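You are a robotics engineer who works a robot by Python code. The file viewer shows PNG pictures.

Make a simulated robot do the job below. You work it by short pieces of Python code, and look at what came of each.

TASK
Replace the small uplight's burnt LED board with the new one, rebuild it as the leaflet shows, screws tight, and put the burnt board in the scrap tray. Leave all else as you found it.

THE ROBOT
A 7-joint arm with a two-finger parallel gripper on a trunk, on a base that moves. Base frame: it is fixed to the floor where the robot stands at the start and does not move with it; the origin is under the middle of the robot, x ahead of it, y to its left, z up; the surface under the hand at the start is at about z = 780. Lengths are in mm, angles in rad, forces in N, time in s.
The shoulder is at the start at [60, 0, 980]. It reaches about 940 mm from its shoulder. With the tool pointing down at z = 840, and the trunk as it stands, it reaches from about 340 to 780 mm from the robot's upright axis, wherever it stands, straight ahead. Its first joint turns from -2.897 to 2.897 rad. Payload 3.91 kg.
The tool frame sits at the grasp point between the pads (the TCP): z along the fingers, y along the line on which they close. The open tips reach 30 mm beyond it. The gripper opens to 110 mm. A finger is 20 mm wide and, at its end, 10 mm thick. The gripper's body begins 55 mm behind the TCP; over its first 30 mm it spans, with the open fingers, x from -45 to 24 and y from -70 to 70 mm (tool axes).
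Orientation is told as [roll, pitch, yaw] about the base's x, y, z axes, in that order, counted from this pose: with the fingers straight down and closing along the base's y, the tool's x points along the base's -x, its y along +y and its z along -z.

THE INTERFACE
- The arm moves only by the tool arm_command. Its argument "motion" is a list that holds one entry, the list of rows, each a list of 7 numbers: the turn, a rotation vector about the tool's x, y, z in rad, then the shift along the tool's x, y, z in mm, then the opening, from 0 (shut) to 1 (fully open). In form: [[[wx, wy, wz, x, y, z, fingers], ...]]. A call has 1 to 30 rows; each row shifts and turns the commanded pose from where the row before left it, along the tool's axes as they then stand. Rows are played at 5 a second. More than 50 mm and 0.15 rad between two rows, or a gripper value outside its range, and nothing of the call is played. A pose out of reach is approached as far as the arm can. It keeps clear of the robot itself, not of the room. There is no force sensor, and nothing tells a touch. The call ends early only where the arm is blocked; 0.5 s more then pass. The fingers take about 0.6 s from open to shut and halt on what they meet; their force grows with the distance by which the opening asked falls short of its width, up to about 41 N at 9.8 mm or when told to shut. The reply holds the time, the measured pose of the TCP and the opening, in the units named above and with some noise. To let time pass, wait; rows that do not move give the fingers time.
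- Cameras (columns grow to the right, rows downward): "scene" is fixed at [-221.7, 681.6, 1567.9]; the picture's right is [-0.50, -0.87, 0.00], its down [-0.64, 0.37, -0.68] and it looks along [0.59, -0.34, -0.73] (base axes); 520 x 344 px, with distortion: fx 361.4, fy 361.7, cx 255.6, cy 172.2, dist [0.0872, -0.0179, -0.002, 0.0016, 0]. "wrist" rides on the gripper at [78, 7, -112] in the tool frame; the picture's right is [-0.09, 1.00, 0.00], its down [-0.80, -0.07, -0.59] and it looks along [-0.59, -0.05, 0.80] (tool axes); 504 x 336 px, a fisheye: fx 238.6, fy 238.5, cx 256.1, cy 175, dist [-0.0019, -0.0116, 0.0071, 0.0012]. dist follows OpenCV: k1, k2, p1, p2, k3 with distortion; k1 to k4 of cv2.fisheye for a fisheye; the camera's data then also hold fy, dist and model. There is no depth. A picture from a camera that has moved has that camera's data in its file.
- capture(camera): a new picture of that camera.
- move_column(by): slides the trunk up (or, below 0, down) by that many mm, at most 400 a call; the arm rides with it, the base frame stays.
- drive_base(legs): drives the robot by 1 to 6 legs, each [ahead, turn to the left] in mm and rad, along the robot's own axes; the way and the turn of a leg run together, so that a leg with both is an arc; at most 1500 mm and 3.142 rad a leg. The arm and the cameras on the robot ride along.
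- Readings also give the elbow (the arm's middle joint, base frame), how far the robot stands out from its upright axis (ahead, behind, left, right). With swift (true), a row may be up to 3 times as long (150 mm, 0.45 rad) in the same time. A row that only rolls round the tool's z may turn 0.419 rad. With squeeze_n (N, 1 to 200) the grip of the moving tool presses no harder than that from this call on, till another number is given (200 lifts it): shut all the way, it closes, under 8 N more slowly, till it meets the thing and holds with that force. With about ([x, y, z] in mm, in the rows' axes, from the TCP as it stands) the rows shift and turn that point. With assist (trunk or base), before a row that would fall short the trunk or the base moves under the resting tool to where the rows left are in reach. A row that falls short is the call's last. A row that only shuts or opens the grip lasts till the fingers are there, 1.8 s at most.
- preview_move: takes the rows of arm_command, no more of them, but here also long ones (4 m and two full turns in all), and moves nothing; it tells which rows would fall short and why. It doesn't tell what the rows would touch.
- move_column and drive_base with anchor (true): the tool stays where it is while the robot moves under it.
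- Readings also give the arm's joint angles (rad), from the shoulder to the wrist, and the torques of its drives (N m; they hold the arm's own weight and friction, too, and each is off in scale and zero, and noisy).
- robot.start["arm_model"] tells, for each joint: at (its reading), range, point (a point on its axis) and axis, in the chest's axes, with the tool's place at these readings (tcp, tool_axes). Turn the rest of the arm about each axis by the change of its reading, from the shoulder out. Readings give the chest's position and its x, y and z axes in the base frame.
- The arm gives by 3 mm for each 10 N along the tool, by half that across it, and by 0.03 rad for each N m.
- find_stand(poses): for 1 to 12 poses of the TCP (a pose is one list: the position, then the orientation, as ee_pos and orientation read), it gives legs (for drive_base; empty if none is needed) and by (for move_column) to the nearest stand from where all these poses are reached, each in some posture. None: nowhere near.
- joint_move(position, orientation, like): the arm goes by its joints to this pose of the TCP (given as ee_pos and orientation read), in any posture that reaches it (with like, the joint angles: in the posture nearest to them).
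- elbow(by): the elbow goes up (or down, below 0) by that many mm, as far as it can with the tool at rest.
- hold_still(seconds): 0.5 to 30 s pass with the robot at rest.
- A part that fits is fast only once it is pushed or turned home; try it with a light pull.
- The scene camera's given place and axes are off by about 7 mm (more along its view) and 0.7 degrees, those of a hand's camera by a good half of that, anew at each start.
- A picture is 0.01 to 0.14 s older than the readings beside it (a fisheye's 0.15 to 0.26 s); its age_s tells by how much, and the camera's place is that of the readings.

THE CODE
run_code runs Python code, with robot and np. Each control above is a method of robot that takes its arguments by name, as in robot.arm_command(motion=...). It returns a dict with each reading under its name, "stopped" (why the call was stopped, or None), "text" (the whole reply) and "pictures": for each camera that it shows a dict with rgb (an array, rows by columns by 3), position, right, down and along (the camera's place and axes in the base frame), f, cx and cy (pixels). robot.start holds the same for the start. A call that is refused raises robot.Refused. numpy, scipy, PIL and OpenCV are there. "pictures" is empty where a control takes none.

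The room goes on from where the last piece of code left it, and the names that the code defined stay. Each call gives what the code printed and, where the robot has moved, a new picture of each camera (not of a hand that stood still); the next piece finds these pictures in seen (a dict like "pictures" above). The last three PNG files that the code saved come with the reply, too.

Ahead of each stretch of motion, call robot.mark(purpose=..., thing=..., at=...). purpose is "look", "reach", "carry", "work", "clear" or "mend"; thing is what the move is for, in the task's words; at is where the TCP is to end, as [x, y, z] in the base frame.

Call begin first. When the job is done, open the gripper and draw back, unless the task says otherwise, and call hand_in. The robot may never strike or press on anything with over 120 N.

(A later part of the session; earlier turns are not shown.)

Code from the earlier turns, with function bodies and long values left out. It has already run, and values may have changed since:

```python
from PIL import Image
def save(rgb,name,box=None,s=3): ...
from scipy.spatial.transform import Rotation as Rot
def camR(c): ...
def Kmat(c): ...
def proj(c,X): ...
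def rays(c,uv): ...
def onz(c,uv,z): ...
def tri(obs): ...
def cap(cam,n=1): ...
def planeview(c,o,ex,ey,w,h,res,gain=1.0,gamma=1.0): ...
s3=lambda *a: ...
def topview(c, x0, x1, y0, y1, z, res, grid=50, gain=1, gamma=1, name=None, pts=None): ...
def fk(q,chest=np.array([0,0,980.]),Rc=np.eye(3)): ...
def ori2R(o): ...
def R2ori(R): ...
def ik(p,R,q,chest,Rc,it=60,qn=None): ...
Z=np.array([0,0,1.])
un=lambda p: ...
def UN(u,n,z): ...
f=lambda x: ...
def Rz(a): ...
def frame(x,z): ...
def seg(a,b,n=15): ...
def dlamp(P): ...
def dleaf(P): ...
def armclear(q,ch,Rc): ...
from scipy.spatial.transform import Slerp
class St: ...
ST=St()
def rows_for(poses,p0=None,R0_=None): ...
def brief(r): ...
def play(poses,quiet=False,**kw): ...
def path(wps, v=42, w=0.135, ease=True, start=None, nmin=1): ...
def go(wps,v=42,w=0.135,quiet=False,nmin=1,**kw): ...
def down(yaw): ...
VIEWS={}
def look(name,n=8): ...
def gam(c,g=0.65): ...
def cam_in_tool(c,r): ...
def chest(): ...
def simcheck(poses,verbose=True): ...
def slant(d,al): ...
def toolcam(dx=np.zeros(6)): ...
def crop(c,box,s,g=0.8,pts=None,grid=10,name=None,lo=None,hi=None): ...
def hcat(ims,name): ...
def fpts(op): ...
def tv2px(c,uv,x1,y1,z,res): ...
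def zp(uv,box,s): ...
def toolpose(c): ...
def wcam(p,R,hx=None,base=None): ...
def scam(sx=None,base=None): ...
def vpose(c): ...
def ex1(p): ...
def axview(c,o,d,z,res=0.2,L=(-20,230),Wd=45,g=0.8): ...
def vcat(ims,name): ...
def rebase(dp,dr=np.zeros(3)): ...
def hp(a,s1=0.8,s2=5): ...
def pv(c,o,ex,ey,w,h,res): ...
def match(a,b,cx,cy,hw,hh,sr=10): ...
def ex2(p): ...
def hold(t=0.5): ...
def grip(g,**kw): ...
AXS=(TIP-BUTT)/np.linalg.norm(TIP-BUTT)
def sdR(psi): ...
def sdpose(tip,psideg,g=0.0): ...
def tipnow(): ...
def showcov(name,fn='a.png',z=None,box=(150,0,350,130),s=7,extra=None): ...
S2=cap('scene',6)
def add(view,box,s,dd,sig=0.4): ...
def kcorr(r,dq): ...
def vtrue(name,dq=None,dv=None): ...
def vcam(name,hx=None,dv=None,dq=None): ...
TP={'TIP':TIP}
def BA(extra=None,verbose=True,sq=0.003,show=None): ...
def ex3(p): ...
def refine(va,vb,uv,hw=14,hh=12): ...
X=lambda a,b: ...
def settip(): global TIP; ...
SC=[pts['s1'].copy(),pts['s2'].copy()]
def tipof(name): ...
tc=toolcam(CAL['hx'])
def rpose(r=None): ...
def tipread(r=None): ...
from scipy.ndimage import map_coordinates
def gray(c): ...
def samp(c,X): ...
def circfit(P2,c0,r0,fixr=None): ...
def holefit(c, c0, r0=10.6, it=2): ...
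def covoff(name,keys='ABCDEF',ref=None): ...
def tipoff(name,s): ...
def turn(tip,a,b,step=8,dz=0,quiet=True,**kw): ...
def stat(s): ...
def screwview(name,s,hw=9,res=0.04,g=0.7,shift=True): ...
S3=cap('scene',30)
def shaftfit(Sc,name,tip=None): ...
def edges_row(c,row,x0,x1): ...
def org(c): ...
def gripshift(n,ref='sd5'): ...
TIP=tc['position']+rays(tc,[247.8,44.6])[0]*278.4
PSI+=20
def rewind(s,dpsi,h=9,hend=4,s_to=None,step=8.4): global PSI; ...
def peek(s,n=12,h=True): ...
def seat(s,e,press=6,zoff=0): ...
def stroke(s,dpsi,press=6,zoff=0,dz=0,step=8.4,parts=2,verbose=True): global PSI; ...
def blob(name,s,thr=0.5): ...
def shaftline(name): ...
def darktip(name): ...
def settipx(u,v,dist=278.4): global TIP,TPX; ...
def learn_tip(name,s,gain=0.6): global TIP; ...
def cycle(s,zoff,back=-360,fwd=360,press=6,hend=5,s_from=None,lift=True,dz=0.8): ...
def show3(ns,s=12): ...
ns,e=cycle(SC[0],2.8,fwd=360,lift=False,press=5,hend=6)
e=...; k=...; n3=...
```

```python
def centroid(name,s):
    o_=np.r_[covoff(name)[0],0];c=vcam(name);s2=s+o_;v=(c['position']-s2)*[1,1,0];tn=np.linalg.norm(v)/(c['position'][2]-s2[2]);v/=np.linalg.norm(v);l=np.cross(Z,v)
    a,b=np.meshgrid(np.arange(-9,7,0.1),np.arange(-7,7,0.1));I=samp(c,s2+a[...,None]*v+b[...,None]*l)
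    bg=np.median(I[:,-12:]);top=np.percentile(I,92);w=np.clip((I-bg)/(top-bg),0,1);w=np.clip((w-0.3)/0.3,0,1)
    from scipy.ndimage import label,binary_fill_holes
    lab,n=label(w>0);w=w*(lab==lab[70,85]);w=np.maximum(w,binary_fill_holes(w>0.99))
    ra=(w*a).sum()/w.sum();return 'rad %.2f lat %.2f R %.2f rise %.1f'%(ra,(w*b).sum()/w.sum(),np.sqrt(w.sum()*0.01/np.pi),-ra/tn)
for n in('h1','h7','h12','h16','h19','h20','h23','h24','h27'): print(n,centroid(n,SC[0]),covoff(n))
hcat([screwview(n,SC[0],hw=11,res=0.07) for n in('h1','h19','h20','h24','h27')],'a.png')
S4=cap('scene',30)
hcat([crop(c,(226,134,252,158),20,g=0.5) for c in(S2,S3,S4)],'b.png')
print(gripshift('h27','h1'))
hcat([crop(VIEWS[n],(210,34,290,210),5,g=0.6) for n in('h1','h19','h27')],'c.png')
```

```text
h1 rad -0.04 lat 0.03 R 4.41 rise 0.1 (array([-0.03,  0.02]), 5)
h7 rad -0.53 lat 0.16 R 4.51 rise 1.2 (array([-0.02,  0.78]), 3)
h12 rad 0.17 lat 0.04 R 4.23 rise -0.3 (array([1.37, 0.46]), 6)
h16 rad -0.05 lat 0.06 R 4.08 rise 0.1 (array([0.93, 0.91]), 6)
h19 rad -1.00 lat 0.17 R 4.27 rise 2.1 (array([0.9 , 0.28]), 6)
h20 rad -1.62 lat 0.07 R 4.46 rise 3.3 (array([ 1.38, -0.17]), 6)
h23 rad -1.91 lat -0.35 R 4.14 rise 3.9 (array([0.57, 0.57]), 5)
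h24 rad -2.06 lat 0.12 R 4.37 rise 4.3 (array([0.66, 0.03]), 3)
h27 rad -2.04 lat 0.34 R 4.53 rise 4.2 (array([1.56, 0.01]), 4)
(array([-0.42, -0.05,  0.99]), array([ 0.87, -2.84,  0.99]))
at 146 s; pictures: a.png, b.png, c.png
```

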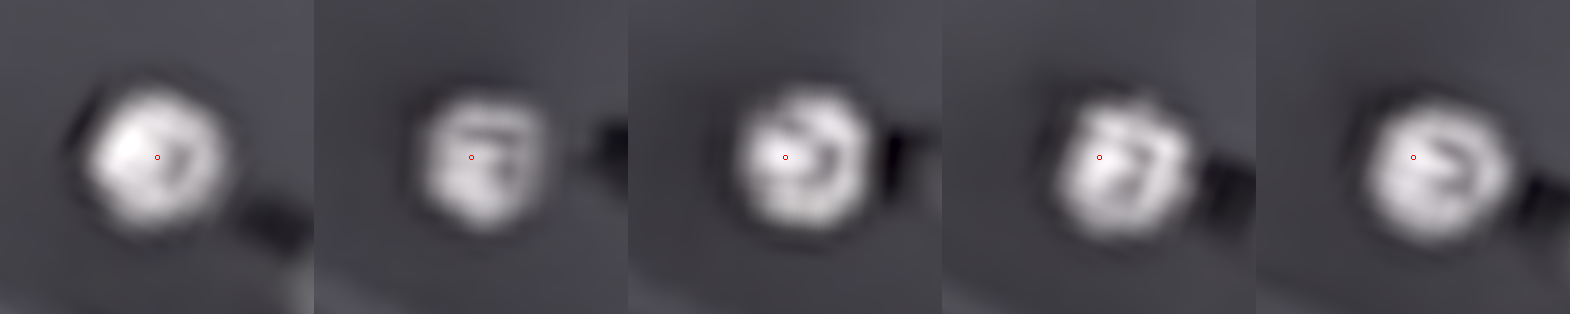

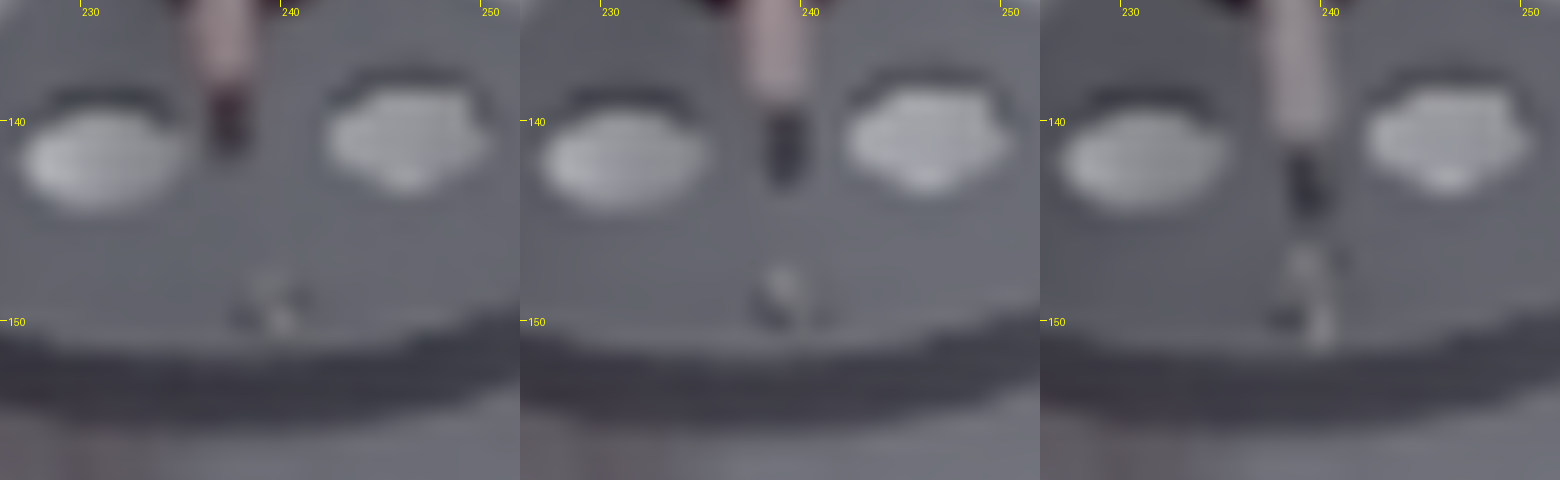

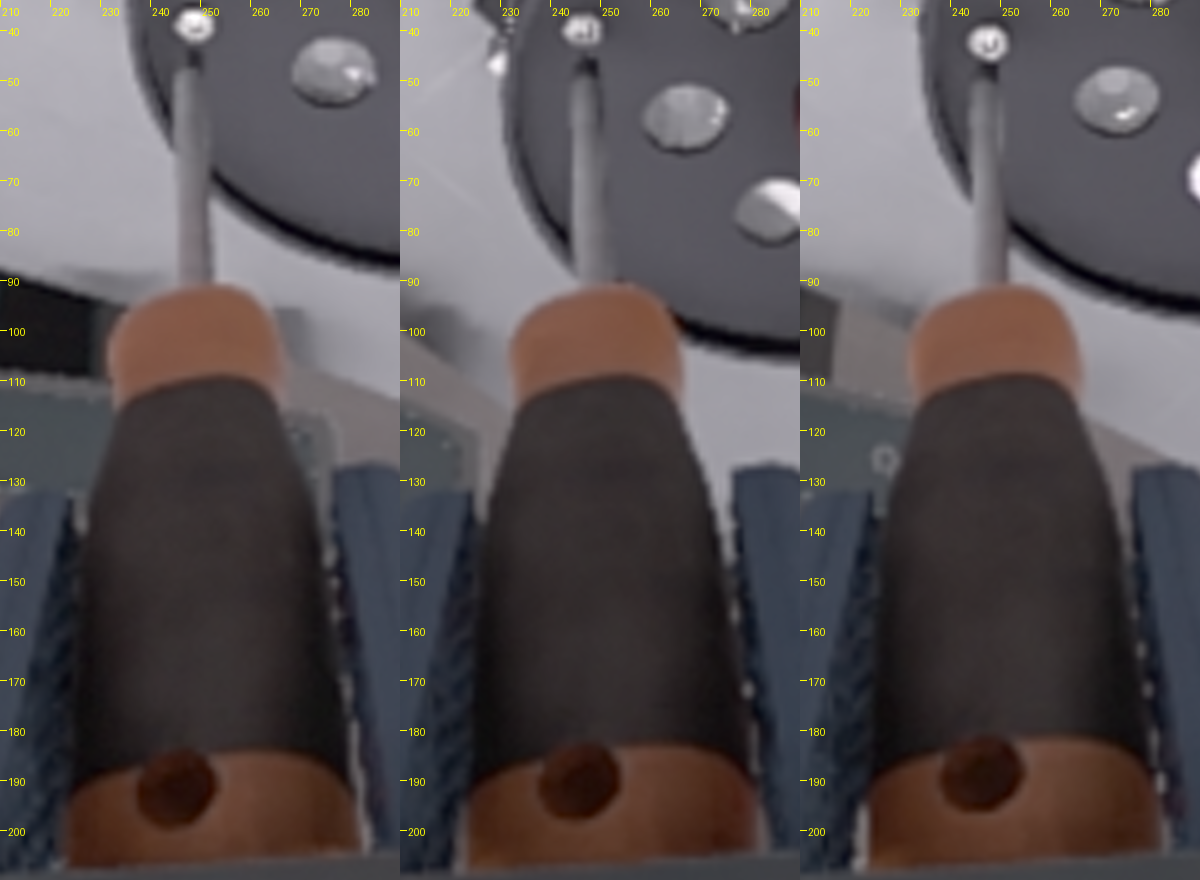

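```python
e,_=tipoff('h27',SC[0]);rebase(SC[0]+e-tipnow())
ZO=4.6
ps=rewind(SC[0]+Z*ZO,-180,h=10,hend=6)[1:]
robot.mark(purpose='work',thing='first screw',at=list(map(float,ps[-1][0])))
play(ps,quiet=True)
n0,e,k=peek(SC[0]);print('hover',n0,e,k);stat(SC[0])
seat(SC[0],e,press=5.5,zoff=ZO)
n1,e1,k=peek(SC[0]);print('seated',n1,e1,k);stat(SC[0]);show3([n0,n1],16)
```

```text
hover h28 [-1.25 -1.68 10.08] 6
psi 256.0 tip [ 0.6  -0.57 10.19] tau [ 0.41 -0.69  2.14 -7.92  0.13 -0.42 -0.03] q [ 2.31  0.45  2.35  2.35 -0.24  0.78 -0.28] yawerr -5 32.2
seated h29 [0.04 0.12 2.19] 6
psi 256.0 tip [1.7  3.08 1.66] tau [-0.07 -1.7   1.75 -6.03 -0.03 -0.05 -0.01] q [ 2.23  0.46  2.29  2.36 -0.29  0.75 -0.24] yawerr -4 32.2
at 154 s; pictures: scene, wrist, a.png
```

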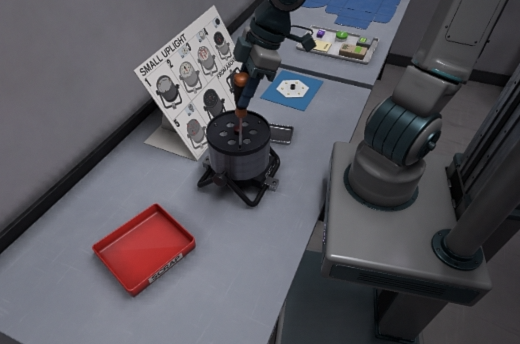

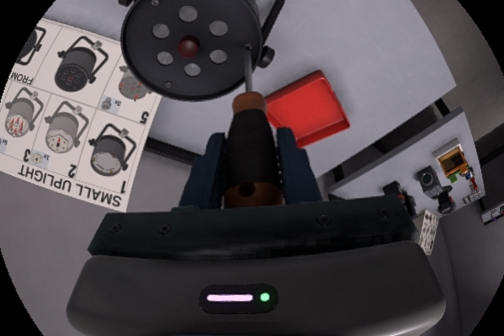

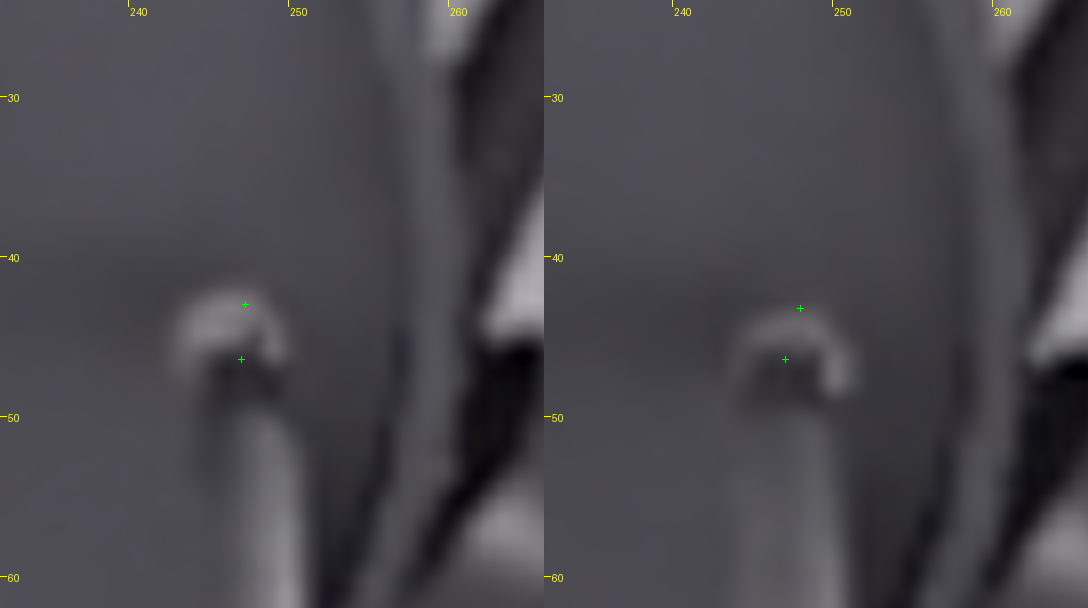

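```python
G=np.array([-5,0,18.]);v0=TIP-G;Lg=np.hypot(v0[0],v0[2]);a0=np.arctan2(v0[0],v0[2]);a1=np.arcsin(5/Lg);print(TIP,np.degrees(a0),np.degrees(a1),Lg)
tw=tipnow();R1=frame([np.cos(np.radians(PSI)),np.sin(np.radians(PSI)),0],-Z);SL=Slerp([0,1],Rot.from_matrix([ST.R,R1]))
ps=[(ST.p,ST.R,0)]
for f in (0.08,0.22,0.38,0.54,0.70,0.84,0.95,1.0):
    a=a0+(a1-a0)*f;T_=G+np.array([Lg*np.sin(a),TIP[1],Lg*np.cos(a)]);R=SL(f).as_matrix();ps.append((tw-R@T_,R,0))
print(robot.preview_move(motion=[rows_for(ps)])['text'])
robot.mark(purpose='work',thing='screwdriver',at=list(map(float,ps[-1][0])))
play(ps,squeeze_n=20)
play([(ST.p,ST.R,0)],squeeze_n=200)
TIP_SL,AXS_SL=TIP.copy(),AXS.copy()
TIP=T_.copy();AXS=np.array([0,0,1.]);TP['TIP']=TIP
n1,e1,k=peek(SC[0]);print('seated',n1,e1,k,TIP);stat(SC[0])
showcov(n1,box=(170,30,330,215),s=6)
S4=cap('scene',12);crop(S4,(200,30,290,165),8,name='b.png')
```

```text
[ 50.52  -1.71 166.72] 20.47176355222029 1.8048847327391215 158.7504608215274
every row is in reach
t 155.9 pos [ 360.2  395.6 1121.4] err [2.69 3.39 0.16] rot err(mrad) [  6. -10.  -7.] open 31.9 
   q [ 2.07  0.16  2.13  2.15 -0.16  1.07 -0.33] tau [-0.03  2.44  0.73 -6.01 -0.03  0.65  0.07] chest z 1080.4 
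t 156.3 pos [ 360.1  395.7 1121.4] err [2.59 3.49 0.16] rot err(mrad) [  6. -10.  -7.] open 31.3 
   q [ 2.07  0.16  2.13  2.15 -0.16  1.07 -0.33] tau [ 0.13  2.41  0.75 -5.62  0.06  0.61 -0.01] chest z 1080.4 
seated h30 [ 1.96  2.62 -0.02] 6 [  0.    -1.71 176.67]
psi 256.0 tip [ 4.31  4.49 -0.71] tau [ 0.44  2.33  0.58 -5.82  0.04  0.7   0.01] q [ 2.07  0.16  2.13  2.15 -0.16  1.07 -0.33] yawerr -7 31.3
at 157 s; pictures: scene, wrist, a.png, b.png
```

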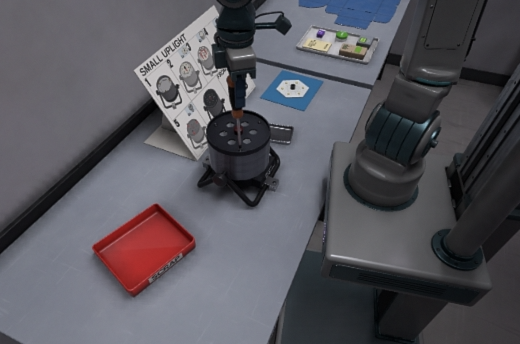

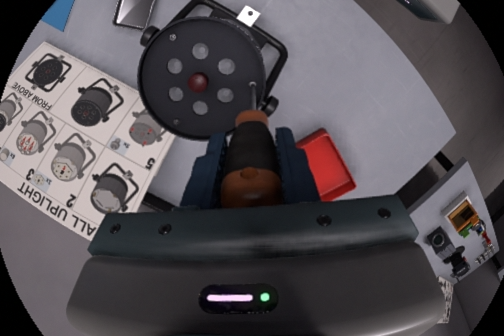

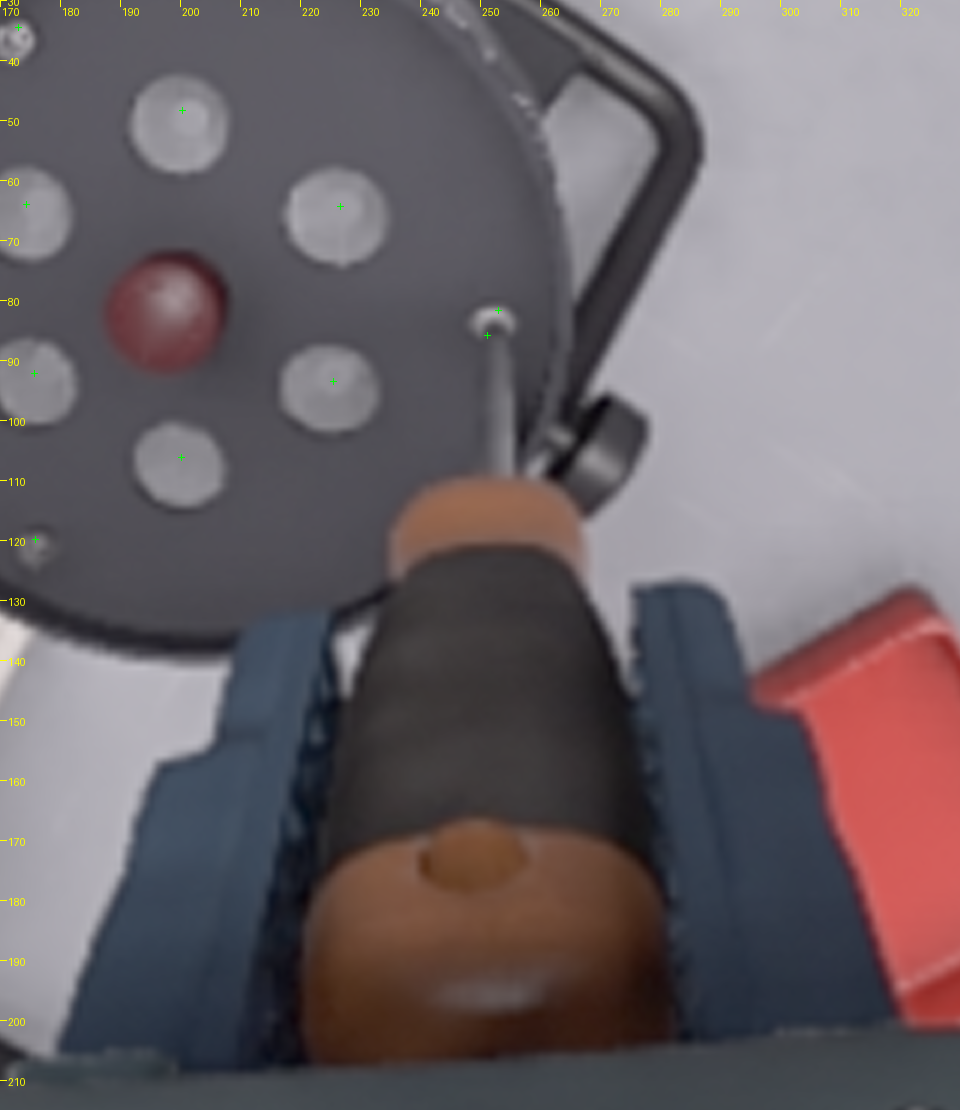

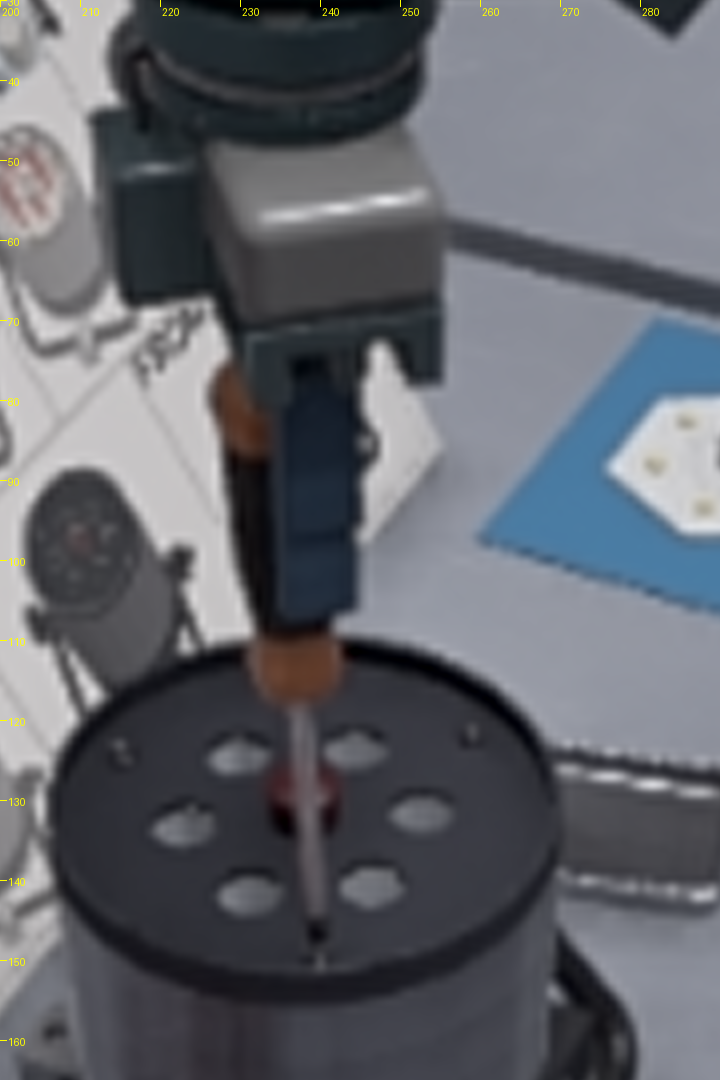

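```python
xh=np.array([np.cos(np.radians(PSI)),np.sin(np.radians(PSI)),0]);p0=ST.p.copy()
play([(p0+xh*1.5,ST.R,0),(p0+xh*3.2,ST.R,0),(p0+xh*3.2,ST.R,0)],squeeze_n=20,quiet=True)
play([(p0+xh*3.2,ST.R,0),(p0+xh*0.3+Z*1.0,ST.R,0)],squeeze_n=200)
n1,e1,k=peek(SC[0]);print('seated',n1,e1,k);stat(SC[0])
def tip_from_seat(name,s,zs):
    p,R=vtrue(name);o_,_=covoff(name);return R.T@(s+np.r_[o_,zs]-p)
print(tip_from_seat('h30',SC[0],2.2),tip_from_seat(n1,SC[0],2.2))
showcov(n1,box=(170,30,330,215),s=6)
```

```text
t 158.4 pos [ 359.7  394.4 1122.7] err [2.27 2.48 0.46] rot err(mrad) [-5. -3. -2.] open 31.3 
   q [ 2.07  0.15  2.12  2.14 -0.15  1.09 -0.34] tau [ 0.54  3.28  1.1  -7.32  0.07 -0.11  0.02] chest z 1079.7 
seated h31 [ 1.25 -0.24  1.15] 6
psi 256.0 tip [2.2  1.62 2.17] tau [-0.13  2.73  1.36 -7.98  0.08 -0.02 -0.01] q [ 2.07  0.16  2.12  2.14 -0.15  1.09 -0.33] yawerr -2 31.3
[  3.01  -0.48 174.41] [  0.08  -0.44 175.61]
at 159 s; pictures: scene, wrist, a.png
```

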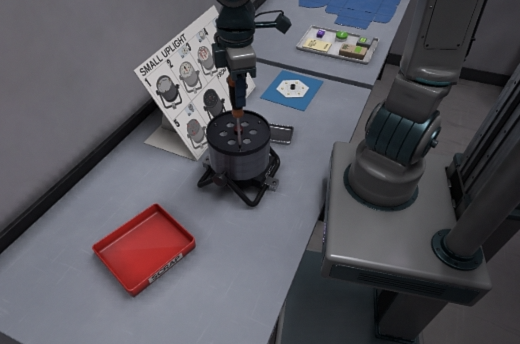

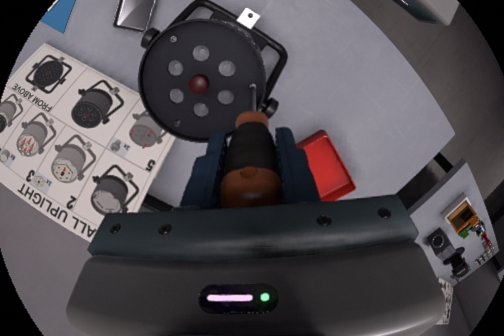

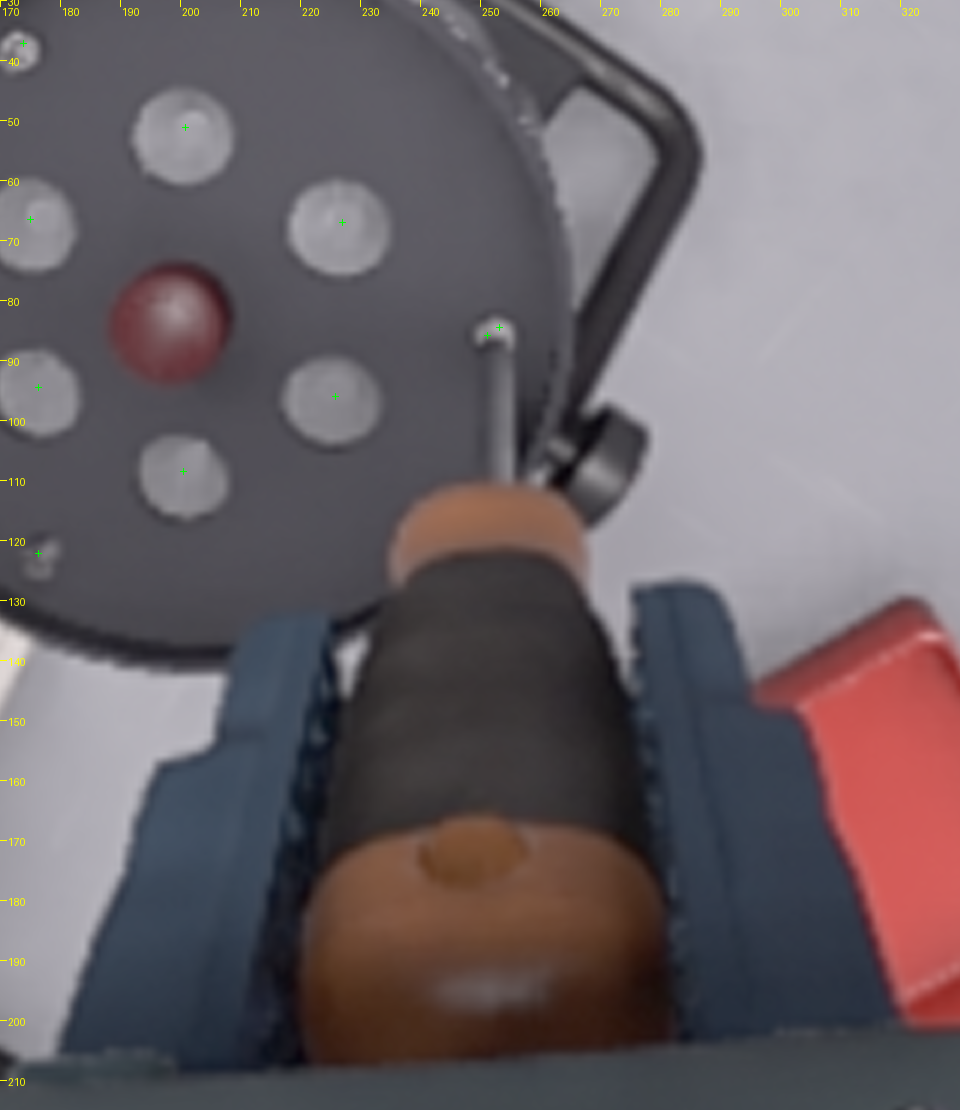

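```python
TIP=np.array([0,0,175.]);TP['TIP']=TIP
rebase(SC[0]+Z*2.5-tipnow())
def rollps(tip,a,b,step=22):
    n=int(np.ceil(abs(b-a)/step+0.8));w=np.ones(n);w[0]=w[-1]=0.6;f=np.cumsum(w)/w.sum()
    return [sdpose(tip,a+(b-a)*x) for x in f]
ZS=2.3   # height of the seated tip over the tight screw's top
s=SC[0]
ps=[sdpose(s+Z*(ZS-3.5),PSI)]+rollps(s+Z*(ZS-3.5),PSI,400)
robot.mark(purpose='work',thing='first screw',at=list(map(float,ps[-1][0])))
play(ps,quiet=True);PSI=400;stat(s)
n1,e1,k=peek(s);print('end',n1,e1,k,tip_from_seat(n1,s,e1[2]))
ps=[sdpose(s+Z*(ZS+2),PSI),sdpose(s+Z*(ZS+7),PSI)]+rollps(s+Z*(ZS+7),PSI,70)
play(ps,quiet=True);PSI=70;stat(s)
n2,e,k=peek(s);print('hover',n2,e,k)
def show3(ns,s=10,box=(232,64,272,112)): hcat([showcov(n,None,box=box,s=s) for n in ns],'a.png')
show3([n1,n2],16)
```

```text
psi 400 tip [2.07 2.83 2.53] tau [-0.65 -5.6   3.64 -4.48  0.2  -0.26 -0.05] q [ 1.54  0.57  1.9   2.15 -0.57  1.25 -2.36] yawerr -10 31.3
end h32 [ 0.3  -0.21  1.7 ] 6 [ -0.1   -0.35 175.  ]
psi 70 tip [0.09 2.86 9.13] tau [ 0.24  4.63  0.75 -7.53 -0.07 -0.02 -0.04] q [ 2.22  0.14  2.25  2.13 -0.13  1.1   2.88] yawerr -5 31.3
hover h33 [-0.11  0.54  9.12] 4
at 166 s; pictures: scene, wrist, a.png
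```

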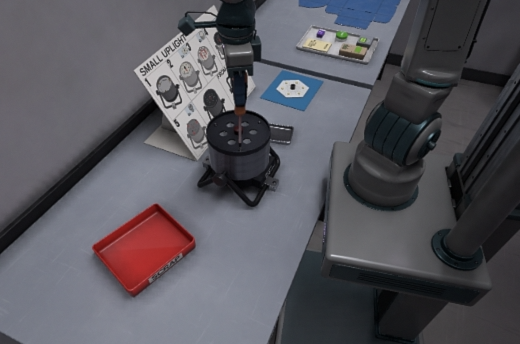

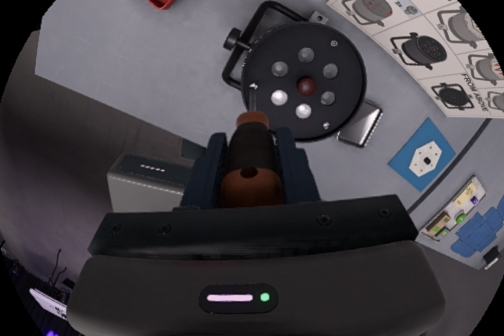

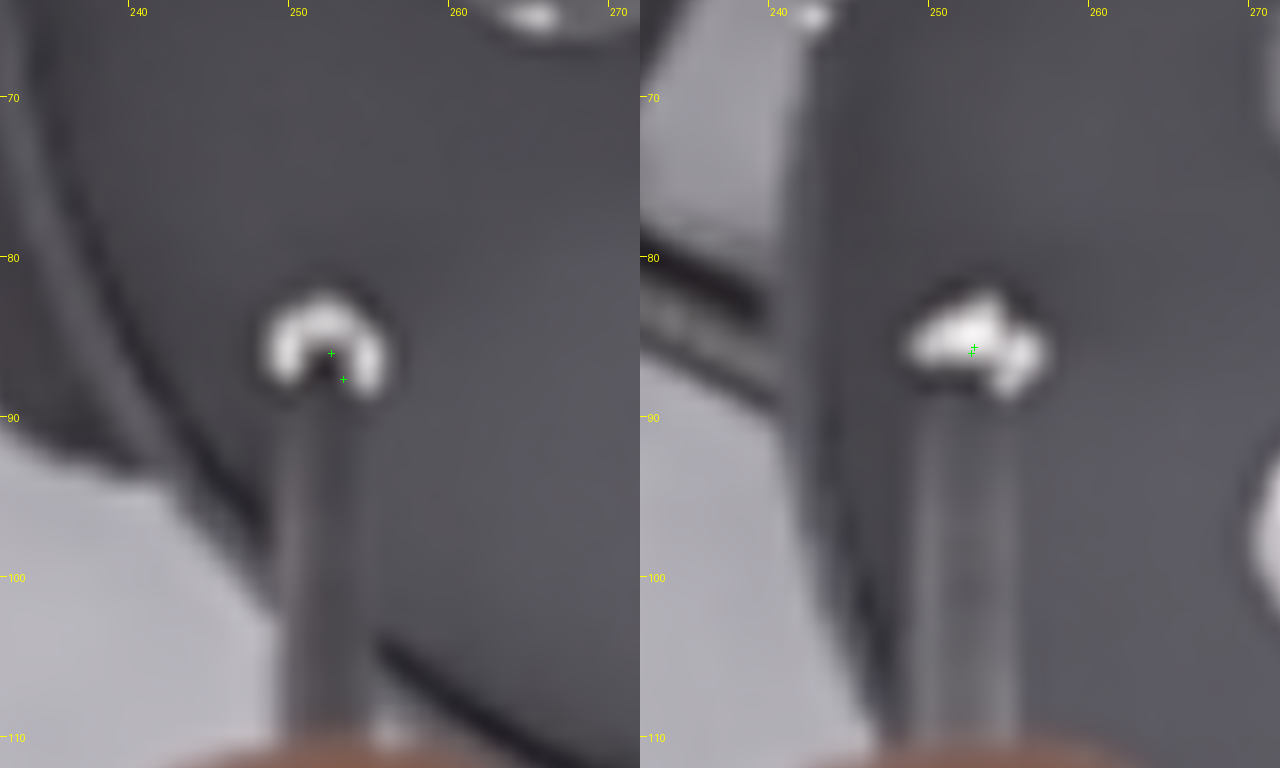

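```python
def zseat(name,s):
    # mean of the readings after the stroke and after the rest
    z=[tipread(l[2])[2] for l in ST.log[-2:]]+[(toolpose(VIEWS[name])[0]+toolpose(VIEWS[name])[1]@TIP)[2]]
    return np.mean(z)-s[2]
def dstroke(s,zs,dpsi,press=3.5,pitch=0.8):
    global PSI
    zc=zs-press+0.5*pitch*dpsi/360
    ps=[sdpose(s+Z*(zs+2.5),PSI),sdpose(s+Z*(zs-0.5),PSI),sdpose(s+Z*zc,PSI)]+rollps(s+Z*zc,PSI,PSI+dpsi)
    play(ps,quiet=True);PSI+=dpsi
def dback(s,zs,dpsi,h=7):
    global PSI
    ps=[sdpose(s+Z*(zs+2),PSI),sdpose(s+Z*(zs+h),PSI)]+rollps(s+Z*(zs+h),PSI,PSI+dpsi)
    play(ps,quiet=True);PSI+=dpsi
rebase(s+e-tipnow());ZS=2.0;ns=[]
for i in range(2):
    robot.mark(purpose='work',thing='first screw',at=list(map(float,sdpose(s+Z*ZS,PSI)[0])))
    dstroke(s,ZS,360);n1,e1,k=peek(s);print('end',n1,e1,k,'z',zseat(n1,s));stat(s);ZS+=0.8
    dback(s,ZS,-360);n2,e,k=peek(s);print('hover',n2,e,k,'want',ZS+7);stat(s);ns+=[n1,n2]
    if np.hypot(*e[:2])>2.5 or np.hypot(*e1[:2])>1.8: break
    rebase((s+e-tipnow())*0.7)
show3(ns,10)
```

```text
end h34 [0.42 0.3  1.91] 5 z 1.9807108282718673
psi 430 tip [3.44 1.87 2.04] tau [ -0.29 -11.89   4.74  -2.83   0.06  -0.03   0.01] q [ 1.22  1.13  2.08  2.15 -0.93  1.71 -2.41] yawerr -9 31.3
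hover h35 [-0.52 -0.6   9.74] 4 want 9.8
psi 70 tip [-0.26  1.53  9.93] tau [-0.1   4.34  0.86 -7.7   0.05  0.01 -0.05] q [ 2.21  0.14  2.25  2.13 -0.13  1.1   2.88] yawerr -5 31.3
end h36 [0.11 0.18 2.18] 5 z 1.7931821864365247
psi 430 tip [1.46 1.91 0.94] tau [ -0.37 -12.1    5.49  -3.45   0.22  -0.42   0.03] q [ 1.23  1.12  2.07  2.15 -0.93  1.69 -2.42] yawerr -12 31.3
hover h37 [ 0.59  0.73 10.74] 4 want 10.6
psi 70 tip [ 2.1   3.23 10.04] tau [-0.07  4.41  1.18 -7.76  0.04  0.02  0.02] q [ 2.22  0.14  2.25  2.13 -0.13  1.1   2.89] yawerr -5 31.3
at 186 s; pictures: scene, wrist, a.png
```

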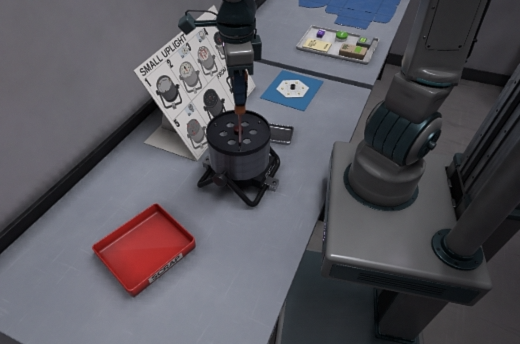

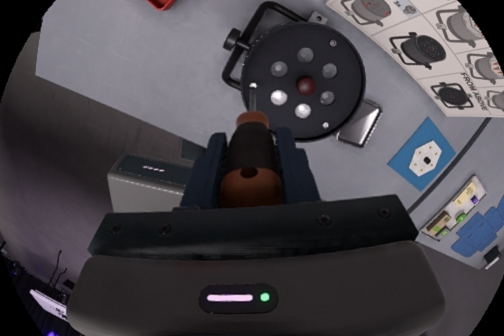

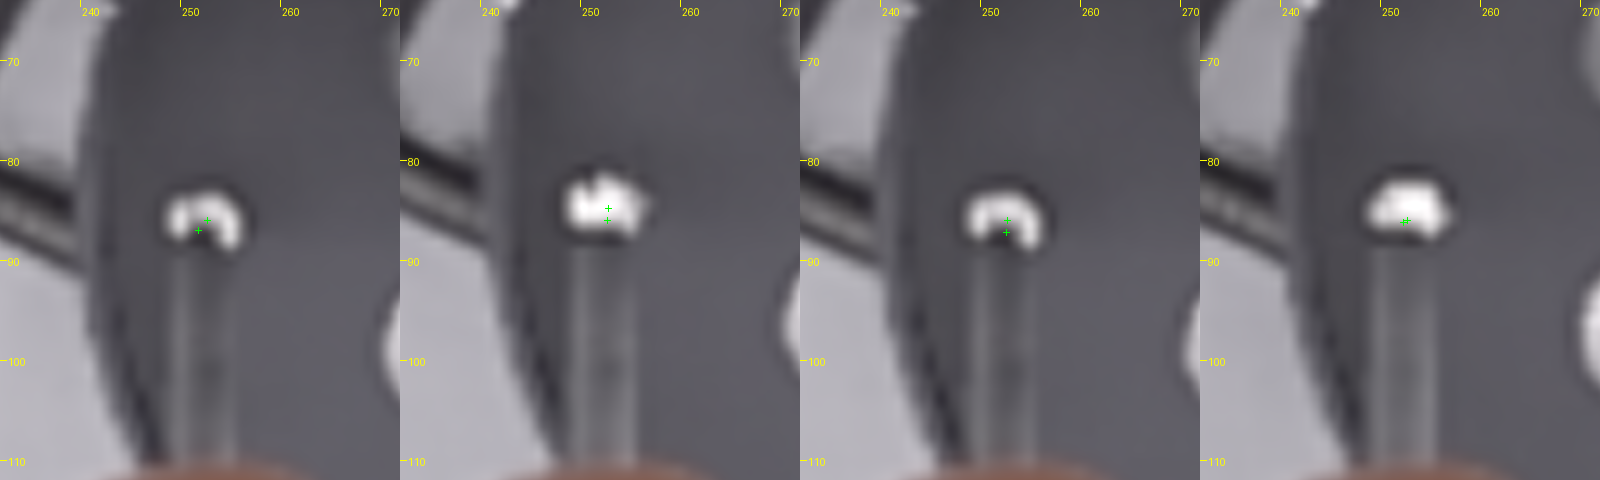

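```python
def gripshift2(n,ref):
    a,b=org(VIEWS[ref]),org(VIEWS[n]);return np.round(match(a,b,251,118,22,12,5),2),np.round(match(a,b,250,176,22,12,5),2)
for a,b in(('h36','h34'),('h37','h33'),('h37','h35')): print(a,b,gripshift2(a,b))
def sceneflow(a,b):
    A=hp(VIEWS[a]['rgb'],0.6,4);B=hp(VIEWS[b]['rgb'],0.6,4)
    return [np.round(match(A,B,x,y,16,16,4)[:2],2).tolist() for x,y in((278,68),(330,98),(352,60),(310,128),(245,60))]
print(sceneflow('h34','h36'))
S5=cap('scene',30)
hcat([crop(c,(226,134,252,158),15,g=0.5) for c in(S2,S3,S4,S5)],'b.png')
crop(VIEWS['h29'],(0,10,170,220),7,name='a.png',grid=0).rotate(165,Image.BICUBIC,expand=True).save('a.png')
crop(VIEWS['h31'],(0,30,180,220),7,name='c.png',grid=0).rotate(150+60,Image.BICUBIC,expand=True).save('c.png')
```

```text
h36 h34 (array([-0.01, -0.02,  1.  ]), array([-0.02, -0.07,  1.  ]))
h37 h33 (array([-0.06,  0.04,  1.  ]), array([-0.02, -0.13,  1.  ]))
h37 h35 (array([0.01, 0.01, 1.  ]), array([-0.04, -0.12,  1.  ]))
[[0.08, -0.2], [0.11, -0.24], [-0.01, -0.96], [0.19, -0.33], [0.08, -0.03]]
at 186 s; pictures: b.png, a.png, c.png
```

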